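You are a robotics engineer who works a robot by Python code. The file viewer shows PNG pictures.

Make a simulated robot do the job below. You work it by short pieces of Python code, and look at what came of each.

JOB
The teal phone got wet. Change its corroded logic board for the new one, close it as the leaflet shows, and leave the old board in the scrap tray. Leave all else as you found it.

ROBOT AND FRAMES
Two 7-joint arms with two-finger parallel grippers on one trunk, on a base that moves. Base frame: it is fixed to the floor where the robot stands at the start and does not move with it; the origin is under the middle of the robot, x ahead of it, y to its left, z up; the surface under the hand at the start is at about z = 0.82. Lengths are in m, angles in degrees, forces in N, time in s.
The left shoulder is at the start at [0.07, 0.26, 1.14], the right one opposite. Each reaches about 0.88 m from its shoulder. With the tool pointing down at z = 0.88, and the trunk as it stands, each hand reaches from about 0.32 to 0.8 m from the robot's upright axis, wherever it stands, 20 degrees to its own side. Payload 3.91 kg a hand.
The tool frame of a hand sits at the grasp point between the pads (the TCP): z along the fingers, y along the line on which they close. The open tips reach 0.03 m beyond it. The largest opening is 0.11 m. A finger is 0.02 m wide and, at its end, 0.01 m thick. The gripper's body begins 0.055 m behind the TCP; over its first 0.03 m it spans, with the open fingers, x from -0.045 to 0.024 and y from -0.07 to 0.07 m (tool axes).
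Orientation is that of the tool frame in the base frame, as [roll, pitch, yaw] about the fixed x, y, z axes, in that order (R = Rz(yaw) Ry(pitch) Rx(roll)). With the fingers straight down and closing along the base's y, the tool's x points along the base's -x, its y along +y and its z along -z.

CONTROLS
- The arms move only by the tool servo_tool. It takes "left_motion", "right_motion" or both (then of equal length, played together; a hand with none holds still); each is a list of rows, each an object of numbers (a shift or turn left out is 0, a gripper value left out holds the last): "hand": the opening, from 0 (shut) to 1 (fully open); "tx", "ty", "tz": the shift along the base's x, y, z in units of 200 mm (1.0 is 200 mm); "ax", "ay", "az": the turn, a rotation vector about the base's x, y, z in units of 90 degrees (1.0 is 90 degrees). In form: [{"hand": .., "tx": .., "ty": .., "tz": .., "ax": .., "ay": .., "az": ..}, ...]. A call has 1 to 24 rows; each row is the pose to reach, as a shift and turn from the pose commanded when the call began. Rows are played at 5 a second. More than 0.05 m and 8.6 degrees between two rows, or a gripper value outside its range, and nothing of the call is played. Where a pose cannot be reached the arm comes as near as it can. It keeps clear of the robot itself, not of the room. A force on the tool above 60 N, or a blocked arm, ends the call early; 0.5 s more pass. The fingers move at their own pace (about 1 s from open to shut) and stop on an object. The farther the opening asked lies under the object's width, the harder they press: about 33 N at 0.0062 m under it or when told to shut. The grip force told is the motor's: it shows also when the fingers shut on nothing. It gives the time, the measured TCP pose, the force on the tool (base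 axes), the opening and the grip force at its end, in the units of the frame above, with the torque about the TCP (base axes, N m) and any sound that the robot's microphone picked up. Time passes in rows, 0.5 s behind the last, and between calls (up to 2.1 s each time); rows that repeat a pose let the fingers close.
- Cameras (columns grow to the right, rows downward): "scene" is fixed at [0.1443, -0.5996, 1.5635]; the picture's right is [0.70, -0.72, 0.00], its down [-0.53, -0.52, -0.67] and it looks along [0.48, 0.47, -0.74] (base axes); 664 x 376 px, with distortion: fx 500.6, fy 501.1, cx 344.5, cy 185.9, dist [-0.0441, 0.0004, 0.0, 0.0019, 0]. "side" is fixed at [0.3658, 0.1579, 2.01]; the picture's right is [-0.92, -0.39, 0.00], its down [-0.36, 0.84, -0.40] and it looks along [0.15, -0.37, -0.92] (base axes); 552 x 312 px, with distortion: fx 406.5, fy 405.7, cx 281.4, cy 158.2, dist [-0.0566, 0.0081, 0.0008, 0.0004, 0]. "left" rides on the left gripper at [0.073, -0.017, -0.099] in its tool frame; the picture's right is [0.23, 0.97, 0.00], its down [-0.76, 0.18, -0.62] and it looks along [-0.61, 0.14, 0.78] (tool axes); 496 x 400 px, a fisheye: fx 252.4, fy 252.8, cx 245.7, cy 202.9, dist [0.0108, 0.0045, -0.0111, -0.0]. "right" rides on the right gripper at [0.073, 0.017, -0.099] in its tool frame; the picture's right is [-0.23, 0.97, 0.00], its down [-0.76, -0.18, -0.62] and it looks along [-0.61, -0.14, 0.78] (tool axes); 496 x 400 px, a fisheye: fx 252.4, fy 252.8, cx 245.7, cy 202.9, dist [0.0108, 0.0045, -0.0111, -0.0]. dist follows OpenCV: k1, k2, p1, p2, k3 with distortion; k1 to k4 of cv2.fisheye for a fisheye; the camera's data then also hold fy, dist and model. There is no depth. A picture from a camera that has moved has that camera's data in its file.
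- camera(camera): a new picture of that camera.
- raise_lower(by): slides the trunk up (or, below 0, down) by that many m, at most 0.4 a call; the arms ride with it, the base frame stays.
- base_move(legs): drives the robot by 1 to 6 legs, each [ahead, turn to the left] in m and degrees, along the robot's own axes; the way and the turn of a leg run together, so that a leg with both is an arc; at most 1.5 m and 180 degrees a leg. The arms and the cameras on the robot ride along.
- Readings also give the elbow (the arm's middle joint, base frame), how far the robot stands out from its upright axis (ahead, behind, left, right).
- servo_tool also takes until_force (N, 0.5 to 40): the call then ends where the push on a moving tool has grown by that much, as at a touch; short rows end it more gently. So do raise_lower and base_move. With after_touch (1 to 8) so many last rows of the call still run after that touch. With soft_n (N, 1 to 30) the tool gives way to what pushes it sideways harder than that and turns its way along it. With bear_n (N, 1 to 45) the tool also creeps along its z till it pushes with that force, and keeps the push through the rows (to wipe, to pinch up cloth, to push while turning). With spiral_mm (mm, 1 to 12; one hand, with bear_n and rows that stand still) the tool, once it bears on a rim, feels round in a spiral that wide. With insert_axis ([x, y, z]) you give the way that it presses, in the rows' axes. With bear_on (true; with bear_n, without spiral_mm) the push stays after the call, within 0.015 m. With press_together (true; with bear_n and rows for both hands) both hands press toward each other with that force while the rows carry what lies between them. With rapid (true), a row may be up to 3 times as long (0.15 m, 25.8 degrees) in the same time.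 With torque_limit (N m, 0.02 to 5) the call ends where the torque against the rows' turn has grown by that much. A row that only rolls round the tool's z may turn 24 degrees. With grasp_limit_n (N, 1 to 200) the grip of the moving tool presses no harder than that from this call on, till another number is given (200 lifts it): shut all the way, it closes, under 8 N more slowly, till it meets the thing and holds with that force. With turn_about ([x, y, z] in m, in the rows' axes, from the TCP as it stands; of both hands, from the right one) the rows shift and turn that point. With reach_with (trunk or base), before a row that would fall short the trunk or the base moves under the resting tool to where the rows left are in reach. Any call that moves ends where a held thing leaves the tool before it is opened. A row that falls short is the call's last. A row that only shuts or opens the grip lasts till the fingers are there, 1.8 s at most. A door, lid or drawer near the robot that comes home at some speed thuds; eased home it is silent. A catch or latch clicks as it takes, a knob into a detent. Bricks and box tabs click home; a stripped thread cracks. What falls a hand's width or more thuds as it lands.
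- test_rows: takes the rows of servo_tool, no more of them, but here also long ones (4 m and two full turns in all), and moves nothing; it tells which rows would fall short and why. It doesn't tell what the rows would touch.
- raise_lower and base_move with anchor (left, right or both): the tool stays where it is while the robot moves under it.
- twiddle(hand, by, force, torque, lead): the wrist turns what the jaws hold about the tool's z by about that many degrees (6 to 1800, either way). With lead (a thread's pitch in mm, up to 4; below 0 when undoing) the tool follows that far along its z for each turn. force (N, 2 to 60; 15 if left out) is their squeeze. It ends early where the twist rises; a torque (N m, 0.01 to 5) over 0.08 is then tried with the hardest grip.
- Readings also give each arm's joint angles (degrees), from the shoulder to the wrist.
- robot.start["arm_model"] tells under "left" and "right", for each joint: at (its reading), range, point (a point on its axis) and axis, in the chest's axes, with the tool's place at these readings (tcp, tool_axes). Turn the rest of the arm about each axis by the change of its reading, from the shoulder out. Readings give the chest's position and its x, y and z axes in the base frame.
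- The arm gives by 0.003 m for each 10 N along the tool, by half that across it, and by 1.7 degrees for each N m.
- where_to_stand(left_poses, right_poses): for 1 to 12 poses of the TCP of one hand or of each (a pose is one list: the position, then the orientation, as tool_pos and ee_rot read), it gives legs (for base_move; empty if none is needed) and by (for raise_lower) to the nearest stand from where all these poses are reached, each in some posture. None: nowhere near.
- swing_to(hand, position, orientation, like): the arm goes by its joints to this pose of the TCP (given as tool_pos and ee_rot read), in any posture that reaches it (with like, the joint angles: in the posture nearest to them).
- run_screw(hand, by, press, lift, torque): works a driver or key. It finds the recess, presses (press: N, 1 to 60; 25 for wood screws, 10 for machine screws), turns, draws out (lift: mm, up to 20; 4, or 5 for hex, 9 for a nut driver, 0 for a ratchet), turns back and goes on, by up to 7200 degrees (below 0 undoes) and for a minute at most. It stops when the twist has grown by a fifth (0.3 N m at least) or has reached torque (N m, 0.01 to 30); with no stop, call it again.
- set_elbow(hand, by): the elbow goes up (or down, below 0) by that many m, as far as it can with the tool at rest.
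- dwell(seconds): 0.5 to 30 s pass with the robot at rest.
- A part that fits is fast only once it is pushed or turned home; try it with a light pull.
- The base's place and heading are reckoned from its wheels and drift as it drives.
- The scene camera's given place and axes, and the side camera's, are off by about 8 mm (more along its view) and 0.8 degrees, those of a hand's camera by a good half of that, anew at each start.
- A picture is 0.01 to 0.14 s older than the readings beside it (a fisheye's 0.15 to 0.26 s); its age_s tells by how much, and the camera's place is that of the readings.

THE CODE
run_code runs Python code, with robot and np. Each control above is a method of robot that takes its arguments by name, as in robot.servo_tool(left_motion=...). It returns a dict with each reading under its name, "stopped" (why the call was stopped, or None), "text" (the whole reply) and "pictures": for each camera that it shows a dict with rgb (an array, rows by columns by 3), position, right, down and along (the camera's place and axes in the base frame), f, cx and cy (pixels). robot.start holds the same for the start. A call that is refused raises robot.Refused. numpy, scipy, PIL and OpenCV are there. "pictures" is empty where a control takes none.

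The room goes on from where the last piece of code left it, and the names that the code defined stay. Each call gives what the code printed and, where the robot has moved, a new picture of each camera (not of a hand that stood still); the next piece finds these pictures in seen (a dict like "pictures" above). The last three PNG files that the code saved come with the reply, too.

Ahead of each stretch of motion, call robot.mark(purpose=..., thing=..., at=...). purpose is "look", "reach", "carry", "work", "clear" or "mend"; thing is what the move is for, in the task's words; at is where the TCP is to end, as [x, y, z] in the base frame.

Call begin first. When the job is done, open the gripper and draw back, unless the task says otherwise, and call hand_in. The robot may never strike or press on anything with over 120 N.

Request:
begin()

```text
The code runs in /workdir/runs/start0.
time_s: 0.0
left_tool_pos: [0.3878, -0.0034, 1.0331]
left_ee_rot: [-179.9, -0.1, 179.9]
left_wrist_force: [-0.7, -0.4, 0.1]
left_ft_torque: [-0.01, 0.01, 0.02]
left_finger_gap: 0.1099
left_gripper_force: 0.1
left_joint angles: [115.2, 1.2, -86.4, 112.2, -83.6, 24.8, -156.8]
left_elbow: [0.414, 0.2332, 1.3003]
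right_tool_pos: [0.4097, -0.4099, 1.0179]
right_ee_rot: [180.0, -0.1, -180.0]
right_wrist_force: [0.5, -0.7, 0.4]
right_ft_torque: [0.01, 0.04, -0.01]
right_finger_gap: 0.11
right_gripper_force: 0.1
right_joint angles: [137.9, 58.7, -125.3, 123.3, -83.6, 23.2, 148.4]
right_elbow: [0.2278, -0.5707, 1.292]
trunk travel left (down, up): [-0.65, 0.29]
robot x, y, heading: [-0.0001, -0.0011, -0.3]
stands out: [0.491, 0.284, 0.323, 0.649]
chest position: [0.0002, 0.0001, 1.1404]
chest axes: [[1.0, 0.0, -0.0002], [0.0, 1.0, 0.0002], [0.0002, -0.0002, 1.0]]
at 0 s; pictures: scene, right, left, side
```

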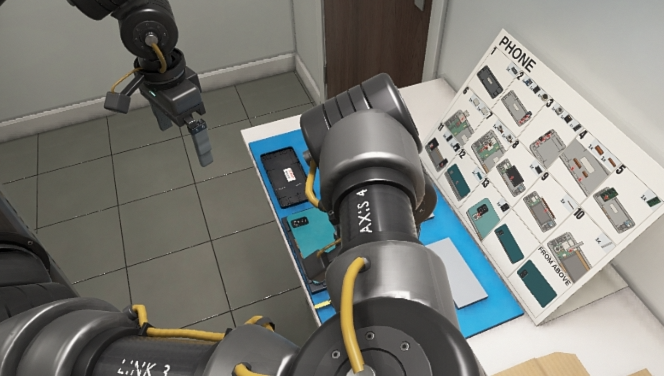

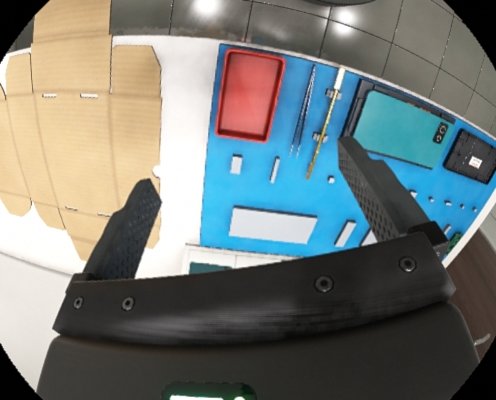

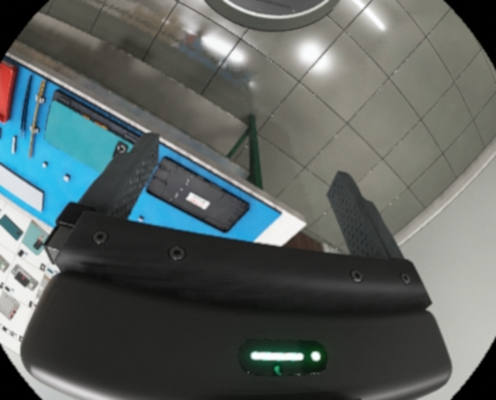

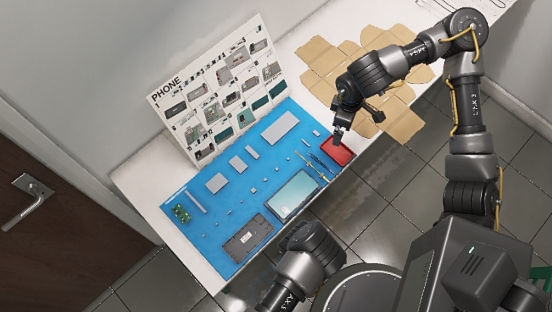

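```python
import os, cv2, json
from PIL import Image
print(os.getcwd(), os.listdir('.'))
print(robot.start.keys())
for k,v in robot.start['pictures'].items():
    print(k, {a:(b if a!='rgb' else b.shape) for a,b in v.items()})
print(robot.start['arm_model'])
print(robot.start['text'])
def crop(img, x0,y0,x1,y1, s, name):
    im=Image.fromarray(img[y0:y1,x0:x1]).resize((int((x1-x0)*s),int((y1-y0)*s)),Image.LANCZOS); im.save(name); return im
P=robot.start['pictures']
crop(P['scene']['rgb'],410,20,664,340,4,'a.png')
crop(P['side']['rgb'],130,0,380,290,4,'b.png')
crop(P['right']['rgb'],180,30,496,290,4,'c.png')
```

```text
/workdir/runs/start0 ['now.json', '.link', '.new', '.mark', '.shown', 'printed.txt', 'pics']
dict_keys(['stopped', 'text', 'time_s', 'left_tool_pos', 'left_ee_rot', 'left_wrist_force', 'left_ft_torque', 'left_finger_gap', 'left_gripper_force', 'left_joint angles', 'left_elbow', 'right_tool_pos', 'right_ee_rot', 'right_wrist_force', 'right_ft_torque', 'right_finger_gap', 'right_gripper_force', 'right_joint angles', 'right_elbow', 'trunk travel left (down, up)', 'robot x, y, heading', 'stands out', 'chest position', 'chest axes', 'pictures', 'arm_model'])
scene {'position': array([ 0.1443, -0.5996,  1.5635]), 'right': array([ 0.6985, -0.7157,  0.    ]), 'down': array([-0.5317, -0.5189, -0.6693]), 'along': array([ 0.479 ,  0.4675, -0.743 ]), 'f': 500.6, 'cx': 344.5, 'cy': 185.9, 'fy': 501.1, 'dist': array([-0.0441,  0.0004,  0.    ,  0.0019,  0.    ]), 'model': 'radial', 'age_s': 0.099, 'rgb': (376, 664, 3)}
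right {'position': array([ 0.3363, -0.3937,  1.1148]), 'right': array([ 2.274e-01,  9.738e-01, -4.000e-04]), 'down': array([ 0.7609, -0.1774,  0.6242]), 'along': array([ 0.6078, -0.1422, -0.7813]), 'f': 252.4, 'cx': 245.7, 'cy': 202.9, 'fy': 252.8, 'dist': array([ 0.0108,  0.0045, -0.0111, -0.    ]), 'model': 'fisheye', 'age_s': 0.185, 'rgb': (400, 496, 3)}
left {'position': array([ 0.3134, -0.0205,  1.1326]), 'right': array([-2.267e-01,  9.740e-01,  5.000e-04]), 'down': array([0.7612, 0.1769, 0.624 ]), 'along': array([ 0.6076,  0.1417, -0.7815]), 'f': 252.4, 'cx': 245.7, 'cy': 202.9, 'fy': 252.8, 'dist': array([ 0.0108,  0.0045, -0.0111, -0.    ]), 'model': 'fisheye', 'age_s': 0.204, 'rgb': (400, 496, 3)}
side {'position': array([0.3658, 0.1579, 2.01  ]), 'right': array([-0.9213, -0.3889,  0.    ]), 'down': array([-0.3567,  0.845 , -0.3985]), 'along': array([ 0.155 , -0.3671, -0.9172]), 'f': 406.5, 'cx': 281.4, 'cy': 158.2, 'fy': 405.7, 'dist': array([-0.0566,  0.0081,  0.0008,  0.0004,  0.    ]), 'model': 'radial', 'age_s': 0.081, 'rgb': (312, 552, 3)}
{'left': {'at': [115.23, 1.24, -86.37, 112.23, -83.65, 24.81, -156.8], 'range': [[-66.0, 170.0], [-23.0, 147.0], [-147.0, 147.0], [2.0, 144.0], [-84.0, 84.0], [-115.0, 115.0], [-172.0, 172.0]], 'point': [[0.0698, 0.188, 0.0], [0.0698, 0.2604, 0.0], [0.1725, 0.2629, 0.0484], [0.4118, 0.2377, 0.1634], [0.3567, 0.0103, 0.1533], [0.3866, -0.0026, 0.0829], [0.3865, -0.0026, 0.0279]], 'axis': [[0.0, -1.0, 0.0002], [-0.4263, 0.0002, 0.9046], [-0.9044, -0.0217, -0.4262], [0.4267, -0.0635, -0.9022], [-0.8343, 0.3574, -0.4198], [0.3941, 0.9191, -0.0009], [0.0002, 0.0009, 1.0]], 'slides': [False, False, False, False, False, False, False], 'tcp': [0.3865, -0.0027, -0.1071], 'tool_axes': [[-1.0, 0.0002, 0.0002], [0.0002, 1.0, -0.0009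], [-0.0002, -0.0009, -1.0]]}, 'right': {'at': [137.95, 58.69, -125.28, 123.26, -83.65, 23.25, 148.4], 'range': [[-66.0, 170.0], [-23.0, 147.0], [-147.0, 147.0], [2.0, 144.0], [-84.0, 84.0], [-115.0, 115.0], [-172.0, 172.0]], 'point': [[0.0698, -0.1876, 0.0001], [0.0698, -0.2599, 0.0001], [0.1093, -0.3569, 0.044], [0.2293, -0.57, 0.1503], [0.3831, -0.3939, 0.1388], [0.4092, -0.41, 0.0676], [0.4092, -0.41, 0.0126]], 'axis': [[0.0, -1.0, 0.0002], [0.7426, -0.0001, -0.6697], [0.348, -0.8543, 0.3861], [-0.2757, 0.3003, 0.9131], [0.7824, -0.4817, 0.3947], [0.5244, 0.8515, -0.0005], [-0.0003, -0.0005, -1.0]], 'slides': [False, False, False, False, False, False, False], 'tcp': [0.4091, -0.4101, -0.1224], 'tool_axes': [[-1.0, 0.0006, 0.0003], [0.0006, 1.0, -0.0005], [-0.0003, -0.0005, -1.0]]}}
time_s: 0.0
left_tool_pos: [0.3878, -0.0034, 1.0331]
left_ee_rot: [-179.9, -0.1, 179.9]
left_wrist_force: [-0.7, -0.4, 0.1]
left_ft_torque: [-0.01, 0.01, 0.02]
left_finger_gap: 0.1099
left_gripper_force: 0.1
left_joint angles: [115.2, 1.2, -86.4, 112.2, -83.6, 24.8, -156.8]
left_elbow: [0.414, 0.2332, 1.3003]
right_tool_pos: [0.4097, -0.4099, 1.0179]
right_ee_rot: [180.0, -0.1, -180.0]
right_wrist_force: [0.5, -0.7, 0.4]
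right_ft_torque: [0.01, 0.04, -0.01]
right_finger_gap: 0.11
right_gripper_force: 0.1
right_joint angles: [137.9, 58.7, -125.3, 123.3, -83.6, 23.2, 148.4]
right_elbow: [0.2278, -0.5707, 1.292]
trunk travel left (down, up): [-0.65, 0.29]
robot x, y, heading: [-0.0001, -0.0011, -0.3]
stands out: [0.491, 0.284, 0.323, 0.649]
chest position: [0.0002, 0.0001, 1.1404]
chest axes: [[1.0, 0.0, -0.0002], [0.0, 1.0, 0.0002], [0.0002, -0.0002, 1.0]]
at 0 s; pictures: a.png, b.png, c.png
```

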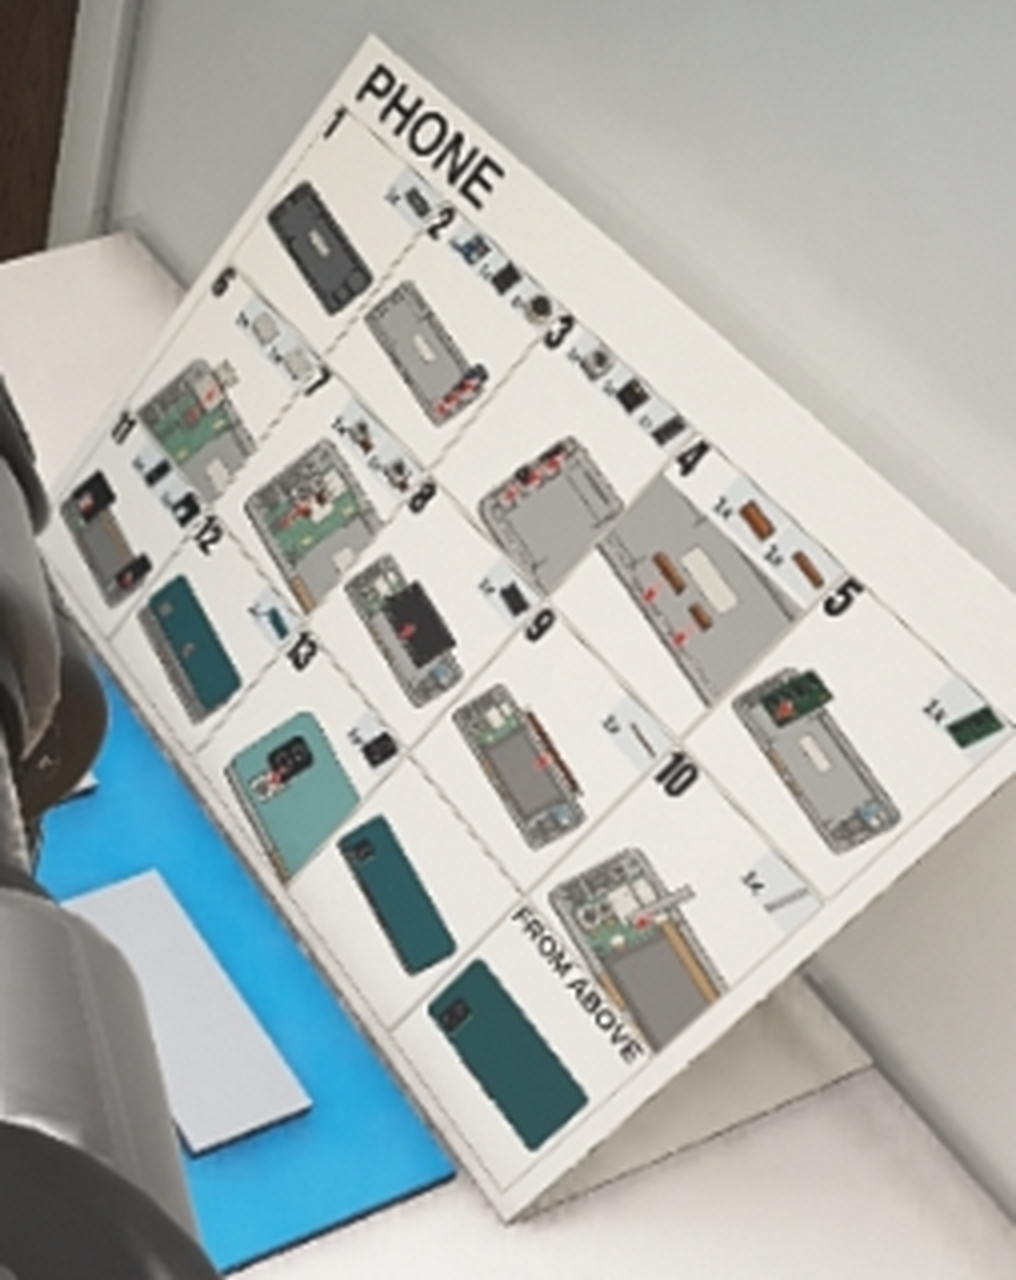

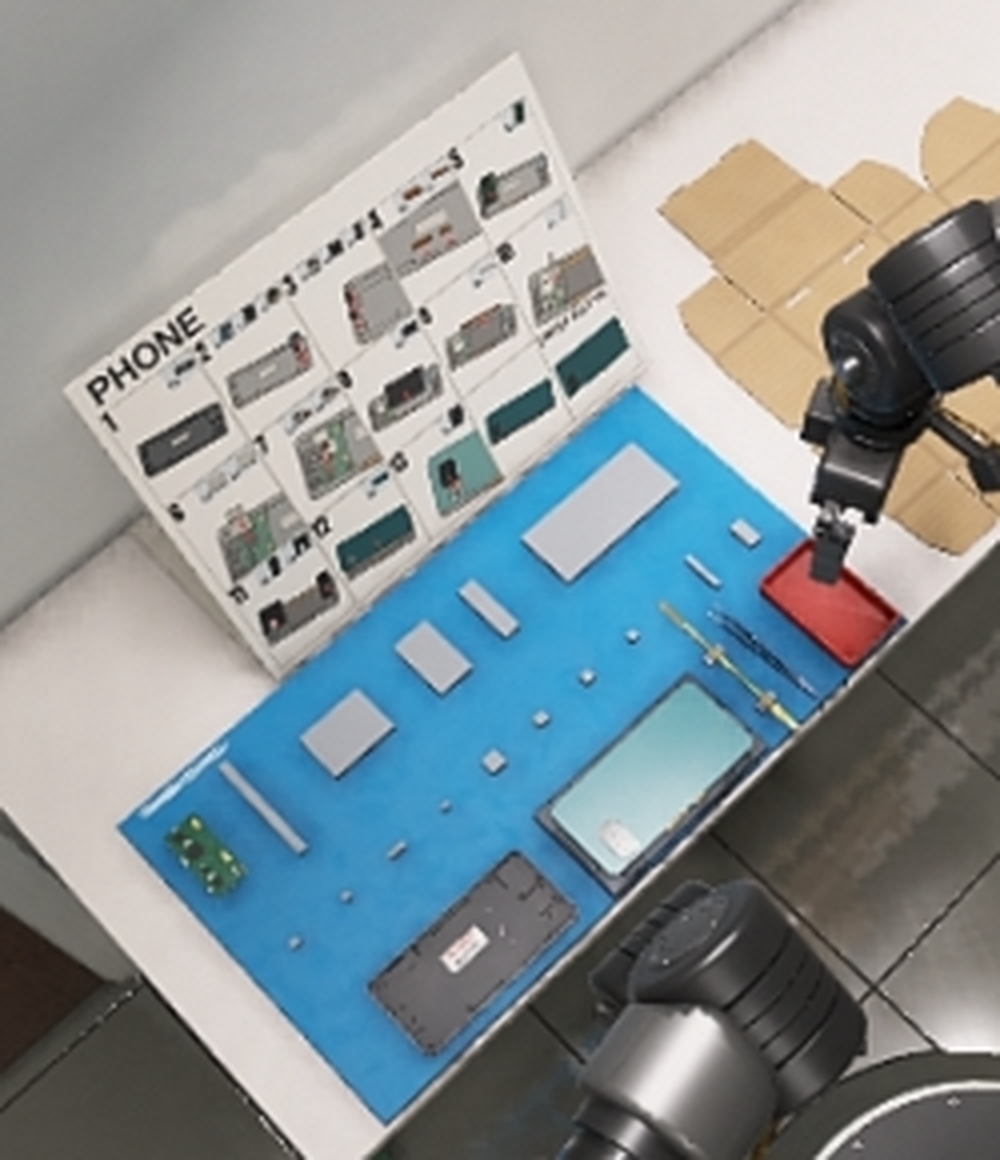

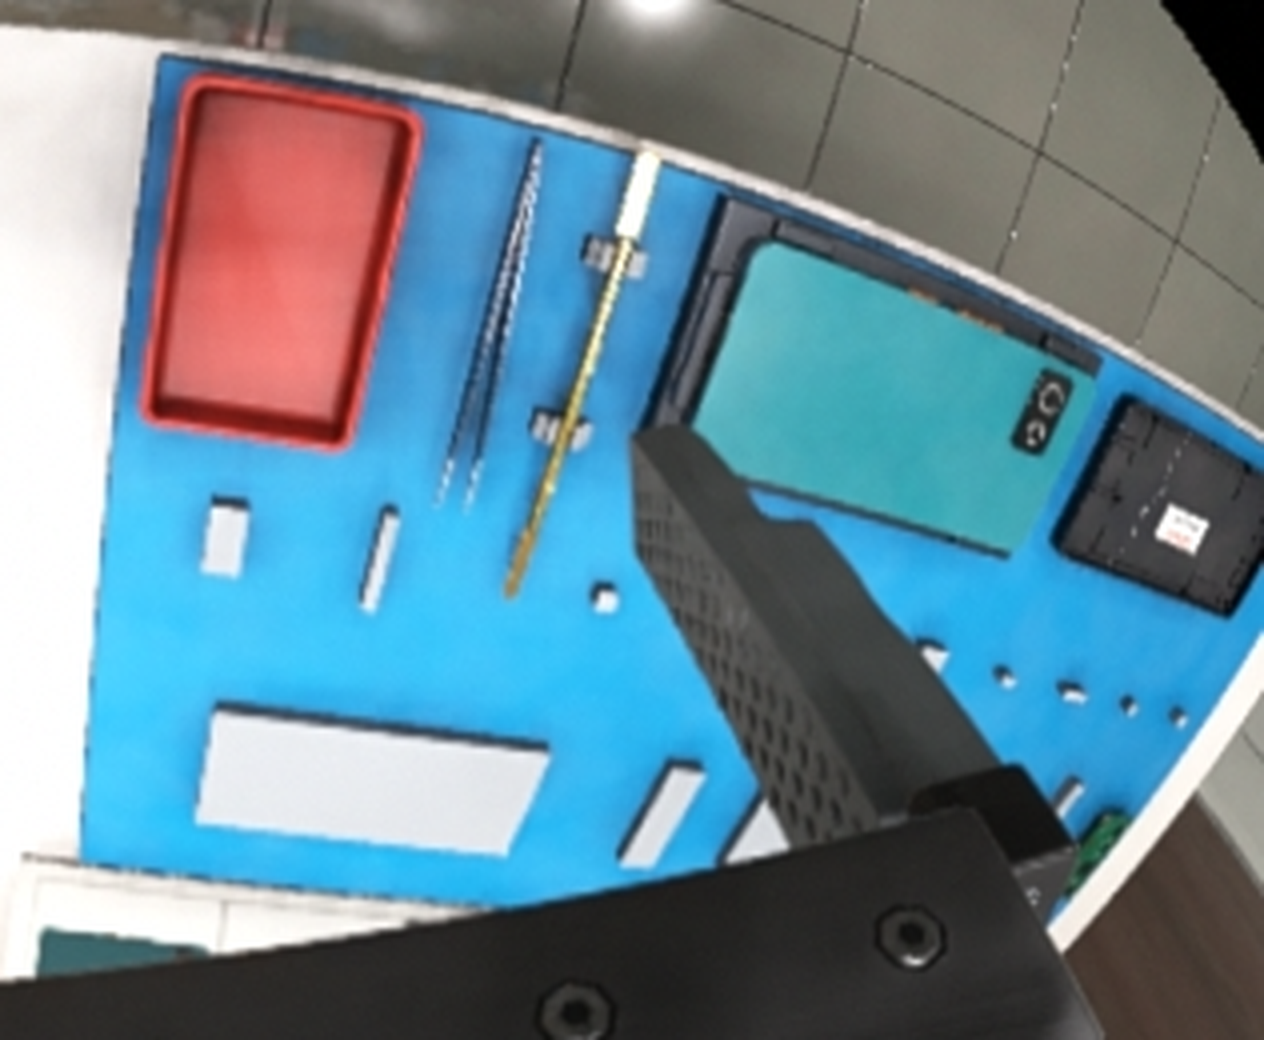

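```python
from scipy.spatial.transform import Rotation as Rot
from scipy.optimize import least_squares
import time
def Rc(c): return np.array([c['right'],c['down'],c['along']],float)
def proj(c,X):
    X=np.asarray(X,float); sh=X.shape[:-1]
    p=(X.reshape(-1,3)-np.array(c['position']))@Rc(c).T
    d=c['dist']
    if c['model']=='fisheye':
        r=np.hypot(p[:,0],p[:,1])+1e-12; th=np.arctan2(r,p[:,2])
        td=th*(1+d[0]*th**2+d[1]*th**4+d[2]*th**6+d[3]*th**8)
        x=p[:,0]/r*td; y=p[:,1]/r*td
        bad=th>1.35
    else:
        a=p[:,0]/p[:,2]; b=p[:,1]/p[:,2]; r2=a*a+b*b
        k=1+d[0]*r2+d[1]*r2**2+d[4]*r2**3
        x=a*k+2*d[2]*a*b+d[3]*(r2+2*a*a); y=b*k+d[2]*(r2+2*b*b)+2*d[3]*a*b
        bad=(p[:,2]<0)|(r2>2)
    uv=np.stack([c['f']*x+c['cx'],c['fy']*y+c['cy']],1); uv[bad]=-1000
    return uv.reshape(sh+(2,))
def ray(c,uv):
    uv=np.asarray(uv,float).reshape(-1,2); d=c['dist']
    x=(uv[:,0]-c['cx'])/c['f']; y=(uv[:,1]-c['cy'])/c['fy']
    if c['model']=='fisheye':
        td=np.hypot(x,y)+1e-12; th=td.copy()
        for i in range(20): th=td/(1+d[0]*th**2+d[1]*th**4+d[2]*th**6+d[3]*th**8)
        v=np.stack([x/td*np.sin(th),y/td*np.sin(th),np.cos(th)],1)
    else:
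        a,b=x.copy(),y.copy()
        for i in range(20):
            r2=a*a+b*b;k=1+d[0]*r2+d[1]*r2**2+d[4]*r2**3
            a,b=(x-2*d[2]*a*b-d[3]*(r2+2*a*a))/k,(y-d[2]*(r2+2*b*b)-2*d[3]*a*b)/k
        v=np.stack([a,b,np.ones_like(a)],1); v/=np.linalg.norm(v,axis=1)[:,None]
    return v@Rc(c)
def onz(c,uv,z):
    v=ray(c,uv); o=np.array(c['position']); return (o+v*((z-o[2])/v[:,2])[:,None]).squeeze()
def tri(obs):
    A=np.zeros((3,3));b=np.zeros(3)
    for c,uv in obs:
        v=ray(c,uv)[0];M=np.eye(3)-np.outer(v,v);A+=M;b+=M@np.array(c['position'])
    X=np.linalg.solve(A,b); return X,[np.round(proj(c,X)-np.array(uv),1).tolist() for c,uv in obs]
def warp(c,O,U,V,w,h,interp=cv2.INTER_CUBIC):
    u,v=np.meshgrid(np.arange(w),np.arange(h))
    X=np.array(O)+u[...,None]*np.array(U)+v[...,None]*np.array(V)
    m=proj(c,X).astype(np.float32)
    return np.clip(cv2.remap(c['rgb'].astype(np.float32),m[...,0],m[...,1],interp),0,255).astype(np.uint8)
def top(c,x0,x1,y0,y1,z,res,grid=None,name=None,gamma=1):
    # up = +x, right = -y
    w=int(round((y1-y0)/res));h=int(round((x1-x0)/res))
    im=warp(c,[x1,y1,z],[0,-res,0],[-res,0,0],w,h)
    if gamma!=1: im=(255*(im/255.)**gamma).astype(np.uint8)
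    im=np.ascontiguousarray(im)
    if grid:
        for x in np.arange(np.ceil(x0/grid)*grid,x1,grid):
            r=int(round((x1-x)/res)); cv2.line(im,(0,r),(12,r),(255,255,0),1); cv2.putText(im,'%.3f'%x,(14,r+4),0,0.4,(255,255,0),1)
            for y in np.arange(np.ceil(y0/grid)*grid,y1,grid):
                q=int(round((y1-y)/res)); cv2.drawMarker(im,(q,r),(255,255,0),cv2.MARKER_CROSS,5,1)
        for y in np.arange(np.ceil(y0/grid)*grid,y1,grid):
            q=int(round((y1-y)/res)); cv2.line(im,(q,0),(q,12),(255,255,0),1); cv2.putText(im,'%.3f'%y,(q-22,24),0,0.4,(255,255,0),1)
    if name: Image.fromarray(im).save(name)
    return im
def shot(name,n=4):
    cs=[robot.camera(camera=name)['pictures'][name] for i in range(n)]
    c=dict(cs[-1]); c['rgb']=np.mean([k['rgb'].astype(float) for k in cs],0).round().astype(np.uint8); c['all']=[k['rgb'] for k in cs]
    return c
S0={k:shot(k,4) for k in ['scene','side','right','left']}
for k in S0: print(k,np.std(np.array(S0[k]['all']).astype(float),0).mean(), S0[k]['position'])
top(S0['side'],0.28,0.72,-0.52,0.12,0.825,0.0005,0.05,'a.png')
top(S0['right'],0.28,0.72,-0.52,0.12,0.825,0.0005,0.05,'b.png')
top(S0['left'],0.28,0.72,-0.52,0.12,0.825,0.0005,0.05,'c.png')
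```

```text
scene 0.6036363063076735 [ 0.1443 -0.5996  1.5635]
side 0.6040502194024496 [0.3658 0.1579 2.01  ]
right 5.017288386755986 [ 0.3363 -0.3937  1.1148]
left 2.660886073417138 [ 0.3134 -0.0205  1.1326]
at 0 s; pictures: a.png, b.png, c.png
```

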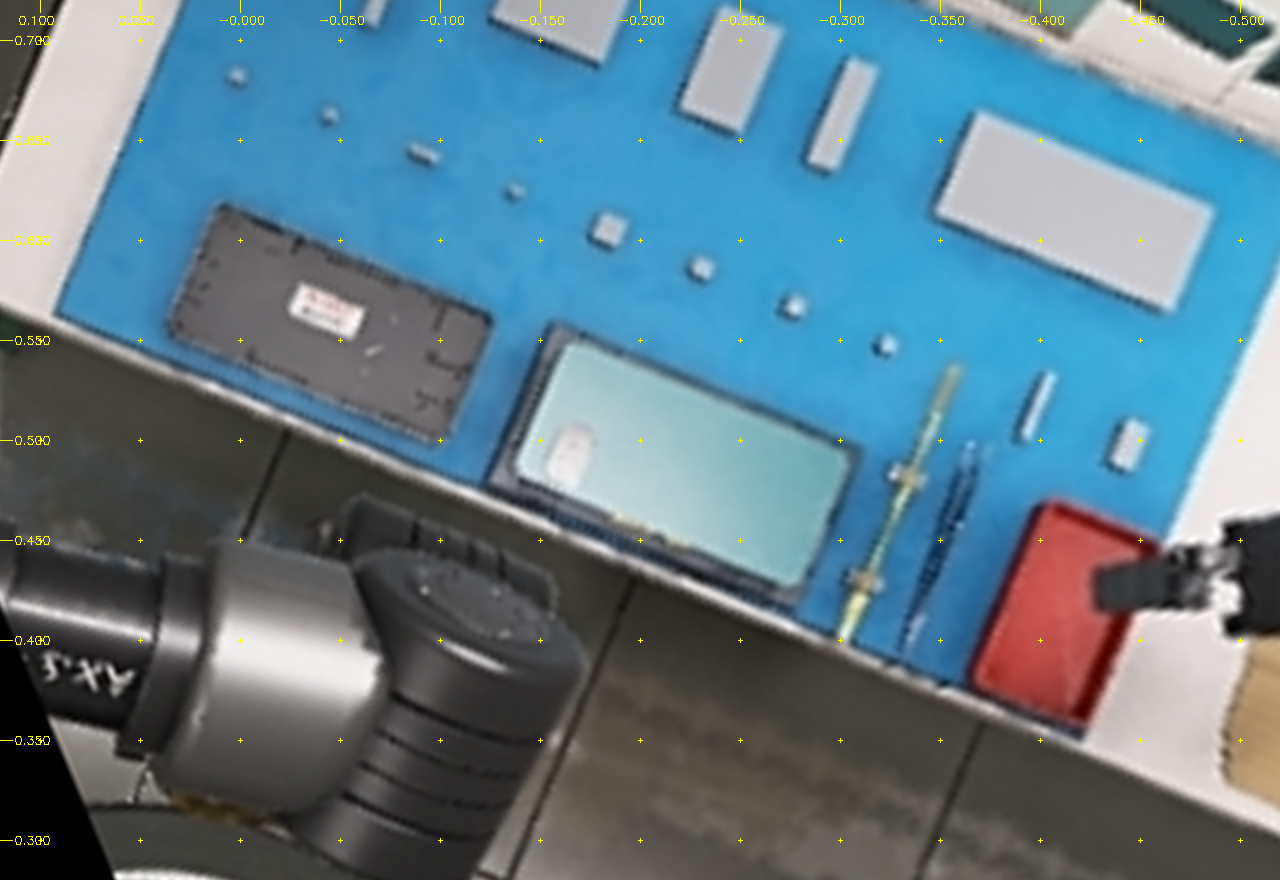

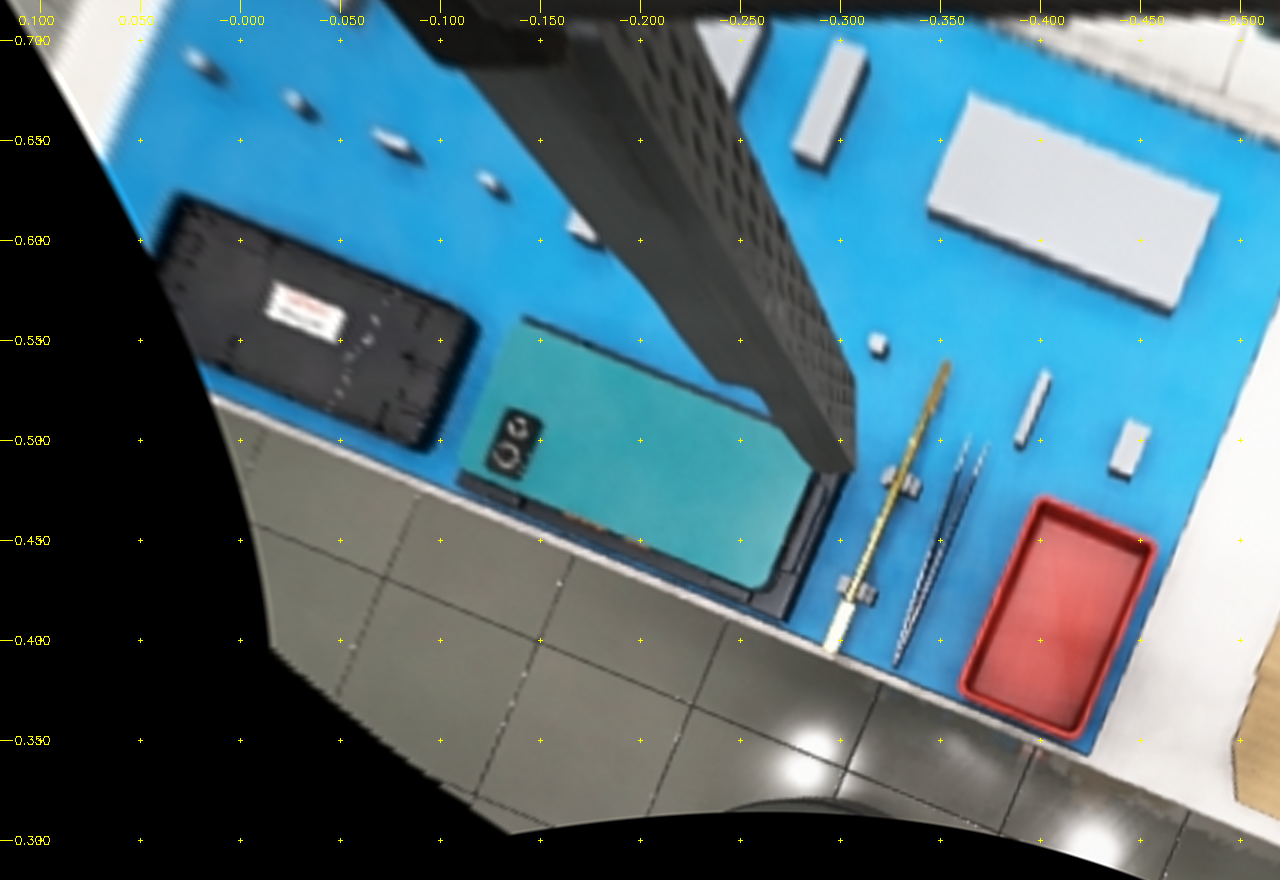

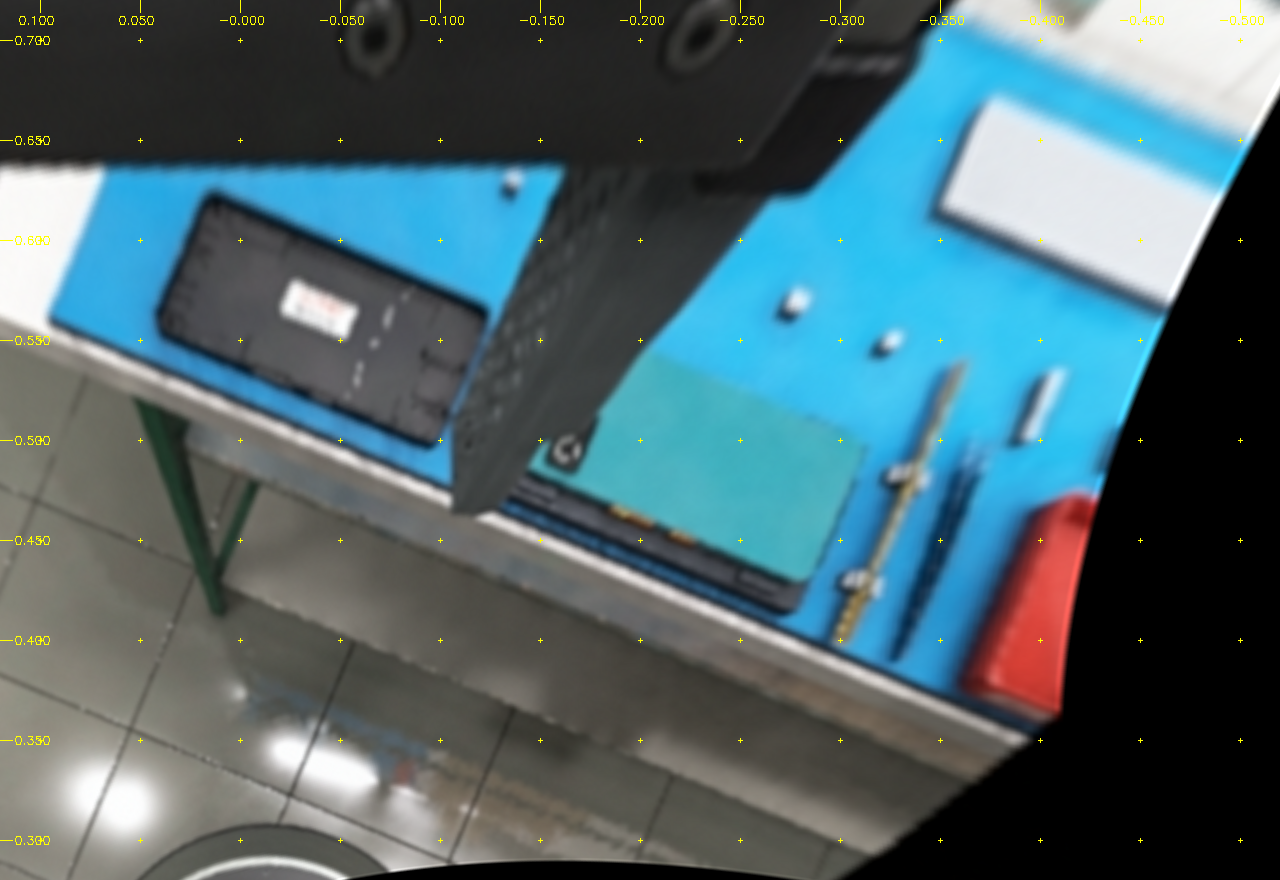

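```python
sc=S0['scene']; sd=S0['side']
def cs(x,y): return (410+(x+.5)/4-.5,20+(y+.5)/4-.5)
def cd(x,y): return (130+(x+.5)/4-.5,0+(y+.5)/4-.5)
TL=tri([(sc,cs(371,34)),(sd,cd(64,385))]);print(TL)
TR=tri([(sc,cs(1040,752)),(sd,cd(517,52))]);print(TR)
BR=tri([(sc,cs(507,1222)),(sd,cd(645,368))]);print(BR)
print(onz(sd,cd(278,680),0.82))
tl,tr,br=TL[0],TR[0],BR[0]
U=(tr-tl);V=(br-tr);print(np.linalg.norm(U),np.linalg.norm(V))
im=warp(sc,tl-0.02*U-0.02*V,U/1500,V/1050,1560,1100);Image.fromarray(im).save('a.png')
im=warp(sd,tl-0.02*U-0.02*V,U/1500,V/1050,1560,1100);Image.fromarray(im).save('b.png')
```

```text
(array([ 0.92582975, -0.23674802,  1.08772257]), [[0.7, -0.3], [0.2, 0.5]])
(array([ 0.76553295, -0.62638705,  1.05805981]), [[12.5, -5.4], [1.7, 5.4]])
(array([ 0.63324784, -0.56445924,  0.81076764]), [[2.2, -0.9], [0.5, 1.0]])
[ 0.79119219 -0.18093435  0.82      ]
0.42236656625069663 0.28720692132269976
at 0 s; pictures: a.png, b.png
```

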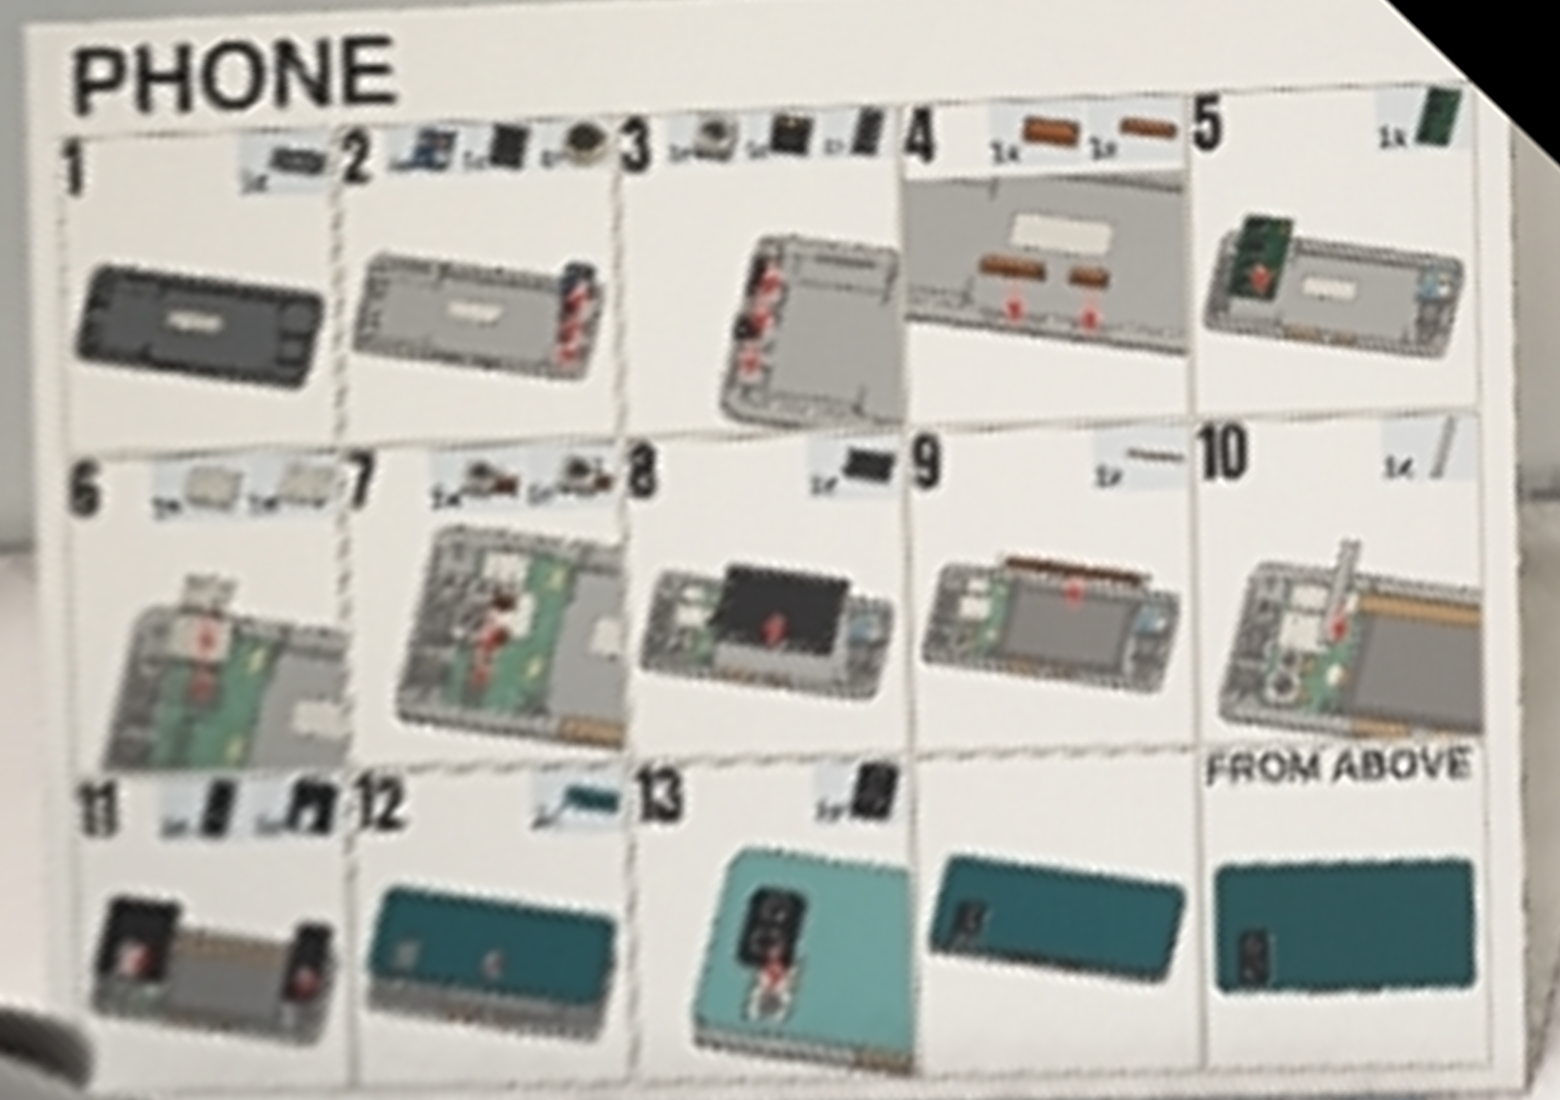

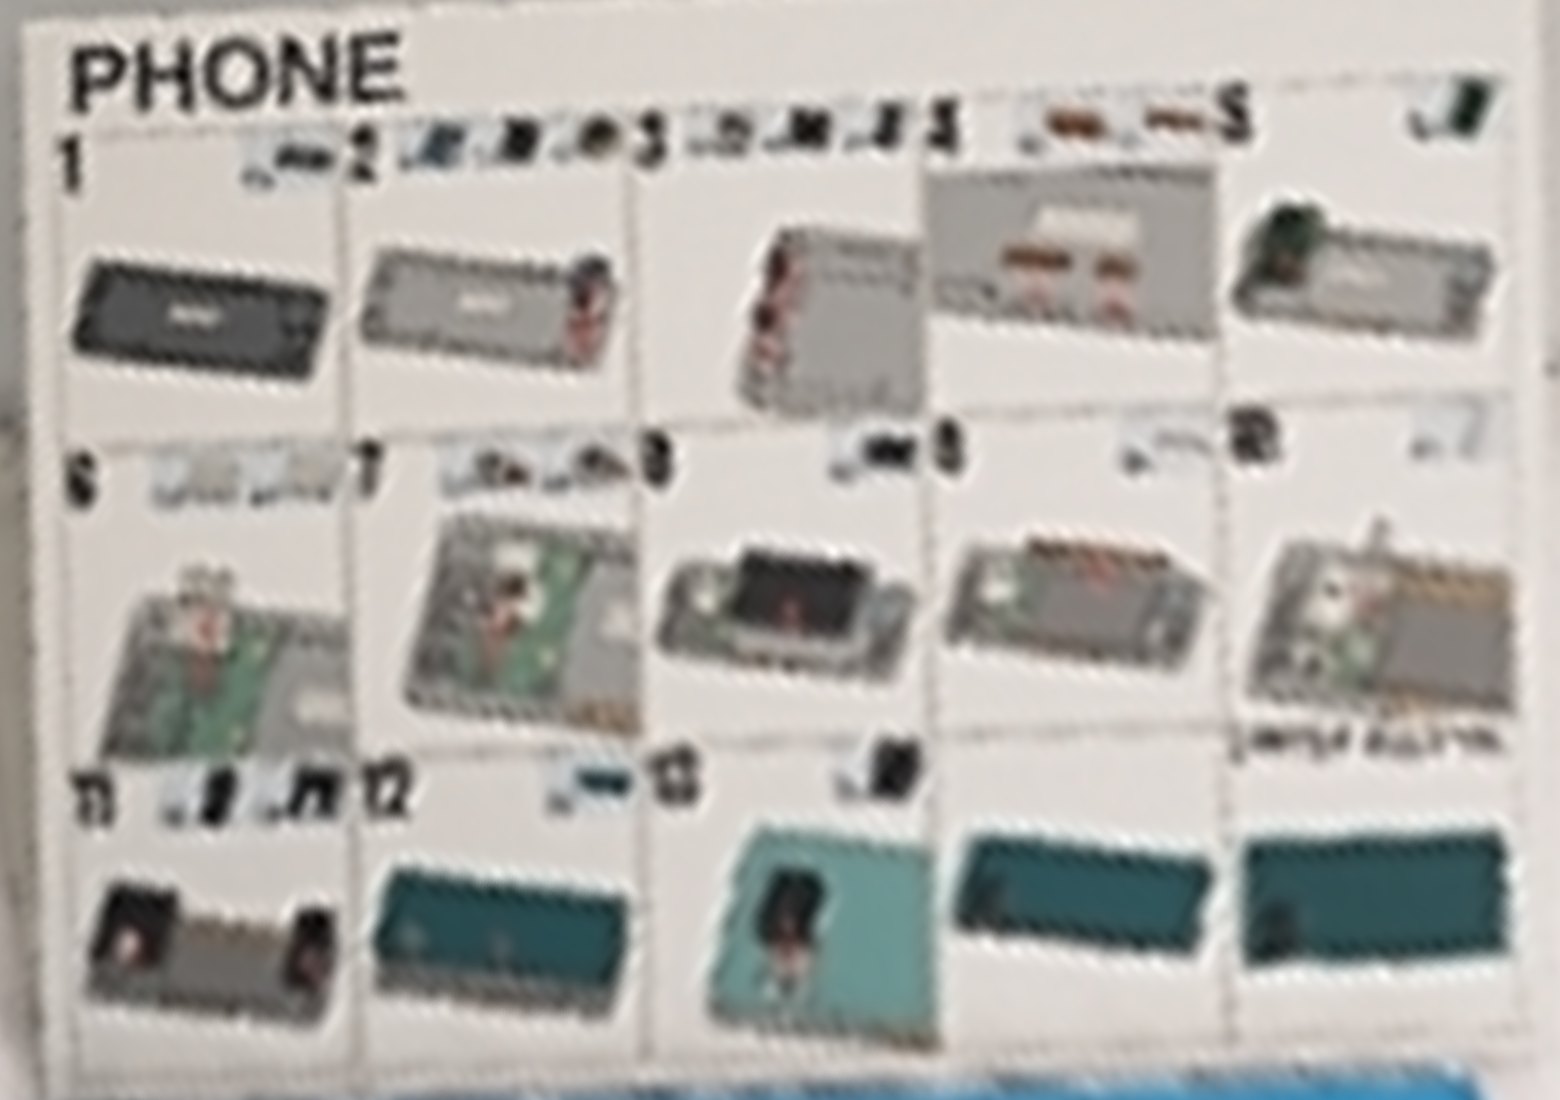

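```python
AM=robot.start['arm_model']
def fk(h,q):
    m=AM[h]; R=np.eye(3); t=np.zeros(3); pts=[]
    for i in range(7):
        a=np.array(m['axis'][i]); a=a/np.linalg.norm(a); p=np.array(m['point'][i])
        pts.append(R@p+t)
        Ri=Rot.from_rotvec(a*np.radians(q[i]-m['at'][i])).as_matrix()
        t=t+R@(p-Ri@p); R=R@Ri
    return R@np.array(m['tcp'])+t, R@np.array(m['tool_axes']).T, pts
R0=np.diag([-1.,1,-1])
def Rz(d): return Rot.from_euler('z',d,degrees=True).as_matrix()
def ik(h,p,R,q0):
    rg=np.array(AM[h]['range']);mid=rg.mean(1);hw=(rg[:,1]-rg[:,0])/2
    def f(q):
        a,b,_=fk(h,q); return np.r_[(a-p)*1000,Rot.from_matrix(b@R.T).as_rotvec()*200,0.5*((q-mid)/hw)**5]
    s=least_squares(f,np.clip(q0,rg[:,0]+.1,rg[:,1]-.1),bounds=(rg[:,0],rg[:,1]),max_nfev=60)
    return s.x,np.linalg.norm(s.fun[:6]),np.min(np.minimum(s.x-rg[:,0],rg[:,1]-s.x))
a=onz(S0['right'],[(180+160/4,30+55/4),(180+1260/4,30+440/4)],0.825);print(a, np.degrees(np.arctan2(*(a[1]-a[0])[[1,0]]))-90)
TH=-22.7
def topW(c,u0,u1,v0,v1,z,res,grid=None,name=None,gamma=1):
    c2=dict(c);Q=Rz(-TH)
    for k in ['position','right','down','along']: c2[k]=Q@np.array(c[k])
    return top(c2,u0,u1,v0,v1,z,res,grid,name,gamma)
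topW(S0['side'],0.44,0.84,-0.32,0.36,0.83,0.0005,0.05,'a.png')
topW(S0['right'],0.44,0.84,-0.32,0.36,0.83,0.0005,0.05,'b.png')
T={'phone':(0.485,-0.21),'tray':(0.41,-0.41),'glassrest':(0.498,-0.445),'cover':(0.615,-0.415),'batt':(0.715,-0.16),'flex':(0.745,-0.08),'new':(0.765,-0.005)}
for base in [(0,0,0),(0.10,0,0),(0.12,0,0),(0.12,0.03,10),(0.11,-0.02,-22),(0.12,0.05,0)]:
    print(base)
    for k,(x,y) in T.items():
        out=[]
        for yaw in [TH,TH+90]:
            p=Rz(-base[2])@(np.array([x-base[0],y-base[1],0.865-1.14]))
            q,e,mg=ik('right',p,Rz(yaw-base[2])@R0,np.array(AM['right']['at']))
            out.append((round(e,1),round(mg),np.round(q).astype(int).tolist()))
        print('  ',k,out)
```

```text
[[ 0.34278798 -0.42366653  0.825     ]
 [ 0.52348863  0.01450985  0.825     ]] -22.410882770431243
(0, 0, 0)
   phone [(np.float64(44.1), 0, [90, 33, -94, 101, -84, 6, 172]), (np.float64(0.0), 19, [107, 28, -119, 112, -65, 6, 105])]
   tray [(np.float64(0.0), 1, [112, 61, -124, 123, -72, 1, 171]), (np.float64(0.0), 12, [113, 61, -125, 123, -72, 1, 81])]
   glassrest [(np.float64(0.0), 12, [109, 55, -122, 99, -72, 8, 155]), (np.float64(0.0), 14, [110, 55, -124, 99, -70, 8, 65])]
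   cover [(np.float64(0.0), 13, [102, 36, -122, 67, -71, 18, 144]), (np.float64(0.0), 15, [103, 36, -124, 68, -69, 20, 55])]
   batt [(np.float64(5.4), 0, [95, -8, -147, 26, -59, 52, 160]), (np.float64(5.4), 0, [95, -8, -147, 26, -59, 52, 70])]
   flex [(np.float64(32.7), 0, [94, -14, -147, 24, -52, 50, 170]), (np.float64(32.7), 0, [94, -14, -147, 24, -52, 50, 80])]
   new [(np.float64(59.8), 0, [91, -20, -147, 15, -50, 49, 172]), (np.float64(58.6), 0, [93, -19, -147, 21, -45, 48, 89])]
(0.1, 0, 0)
   phone [(np.float64(86.7), 0, [81, 45, -84, 120, -84, 5, 172]), (np.float64(0.0), 9, [108, 29, -120, 135, -64, -2, 124])]
   tray [(np.float64(14.8), 0, [132, 71, -147, 140, -67, -3, 172]), (np.float64(0.0), 1, [119, 71, -130, 143, -75, -4, 91])]
   glassrest [(np.float64(0.0), 8, [115, 67, -126, 121, -74, 1, 164]), (np.float64(0.0), 10, [115, 67, -127, 121, -74, 1, 74])]
   cover [(np.float64(0.0), 13, [107, 51, -121, 98, -71, 8, 158]), (np.float64(0.0), 15, [108, 50, -124, 98, -69, 9, 69])]
   batt [(np.float64(0.0), 1, [99, 13, -112, 71, -74, 14, 171]), (np.float64(0.0), 18, [103, 11, -121, 73, -66, 20, 86])]
   flex [(np.float64(0.0), 7, [97, -3, -115, 47, -75, 22, 165]), (np.float64(0.0), 17, [100, -4, -124, 52, -67, 29, 82])]
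   new [(np.float64(2.1), 0, [94, -23, -147, 24, -61, 53, 172]), (np.float64(1.3), 0, [96, -22, -147, 28, -57, 53, 87])]
(0.12, 0, 0)
   phone [(np.float64(94.3), 0, [78, 48, -80, 124, -84, 4, 172]), (np.float64(0.0), 5, [109, 28, -120, 139, -64, -4, 128])]
   tray [(np.float64(17.2), 0, [133, 75, -147, 143, -70, -4, 172]), (np.float64(6.9), 0, [131, 69, -147, 144, -68, -5, 89])]
   glassrest [(np.float64(0.0), 6, [116, 69, -127, 125, -75, 0, 166]), (np.float64(0.0), 9, [117, 69, -127, 126, -75, 0, 76])]
   cover [(np.float64(0.0), 11, [108, 53, -121, 103, -71, 7, 161]), (np.float64(0.0), 14, [109, 52, -124, 103, -70, 7, 71])]
   batt [(np.float64(0.0), 0, [94, 16, -100, 75, -82, 6, 172]), (np.float64(0.0), 19, [103, 13, -120, 80, -65, 17, 90])]
   flex [(np.float64(0.0), 1, [97, 0, -111, 58, -76, 17, 171]), (np.float64(0.0), 18, [101, -1, -122, 62, -66, 25, 87])]
   new [(np.float64(0.0), 3, [95, -20, -130, 29, -72, 38, 166]), (np.float64(0.0), 5, [98, -18, -134, 38, -64, 41, 85])]
(0.12, 0.03, 10)
   phone [(np.float64(85.5), 0, [123, 66, -147, 141, -47, -8, 172]), (np.float64(14.2), 0, [123, 37, -147, 144, -48, -7, 122])]
   tray [(np.float64(1.8), 0, [-31, 140, -46, 144, 0, -13, 155]), (np.float64(1.8), 0, [-31, 140, -46, 144, -1, -13, 65])]
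   glassrest [(np.float64(24.1), 0, [139, 86, -147, 125, -84, -2, 160]), (np.float64(24.1), 0, [139, 86, -147, 125, -84, -2, 70])]
   cover [(np.float64(0.0), 7, [117, 73, -127, 108, -77, 4, 156]), (np.float64(0.0), 8, [117, 73, -128, 108, -76, 4, 66])]
   batt [(np.float64(13.5), 0, [93, 36, -97, 88, -84, 5, 172]), (np.float64(0.0), 17, [106, 33, -121, 95, -67, 11, 93])]
   flex [(np.float64(10.0), 0, [93, 23, -98, 74, -84, 6, 172]), (np.float64(0.0), 18, [104, 20, -121, 82, -66, 16, 94])]
   new [(np.float64(0.8), 0, [93, 10, -99, 59, -84, 7, 172]), (np.float64(0.0), 18, [102, 8, -122, 67, -66, 22, 93])]
(0.11, -0.02, -22)
   phone [(np.float64(54.3), 0, [90, 8, -93, 99, -84, 7, 172]), (np.float64(0.0), 22, [107, 2, -115, 113, -62, 6, 110])]
   tray [(np.float64(10.7), 0, [93, 41, -96, 124, -84, 0, 172]), (np.float64(0.0), 17, [108, 36, -120, 127, -66, 1, 88])]
   glassrest [(np.float64(0.0), 10, [105, 32, -117, 104, -68, 8, 162]), (np.float64(0.0), 18, [107, 31, -120, 104, -66, 8, 72])]
   cover [(np.float64(0.0), 15, [101, 14, -118, 73, -69, 18, 150]), (np.float64(0.0), 18, [103, 13, -121, 74, -66, 20, 62])]
   batt [(np.float64(19.3), 0, [101, -23, -131, 45, -56, 37, 168]), (np.float64(19.3), 0, [101, -23, -131, 45, -56, 37, 78])]
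   flex [(np.float64(60.2), 0, [96, -23, -114, 44, -61, 20, 165]), (np.float64(60.2), 0, [96, -23, -114, 44, -61, 20, 75])]
   new [(np.float64(98.0), 0, [91, -23, -100, 46, -62, 5, 162]), (np.float64(98.0), 0, [91, -23, -100, 46, -62, 5, 72])]
(0.12, 0.05, 0)
   phone [(np.float64(75.4), 0, [80, 55, -82, 128, -84, 4, 172]), (np.float64(0.0), 4, [110, 38, -122, 140, -65, -4, 119])]
   tray [(np.float64(0.0), 0, [123, 84, -129, 140, -84, -2, 168]), (np.float64(0.0), 0, [123, 84, -129, 140, -84, -2, 78])]
   glassrest [(np.float64(0.0), 6, [119, 75, -128, 119, -78, 1, 154]), (np.float64(0.0), 7, [119, 75, -129, 119, -77, 1, 64])]
   cover [(np.float64(0.0), 12, [109, 57, -123, 98, -72, 8, 152]), (np.float64(0.0), 13, [110, 57, -125, 98, -71, 8, 62])]
   batt [(np.float64(0.0), 0, [100, 21, -112, 81, -73, 12, 172]), (np.float64(0.0), 18, [104, 20, -121, 82, -66, 16, 85])]
   flex [(np.float64(0.0), 2, [98, 8, -112, 64, -74, 16, 170]), (np.float64(0.0), 17, [102, 6, -121, 67, -67, 22, 85])]
   new [(np.float64(0.0), 8, [96, -8, -116, 42, -76, 24, 164]), (np.float64(0.0), 13, [98, -8, -122, 46, -71, 28, 79])]
at 0 s; pictures: a.png, b.png
```

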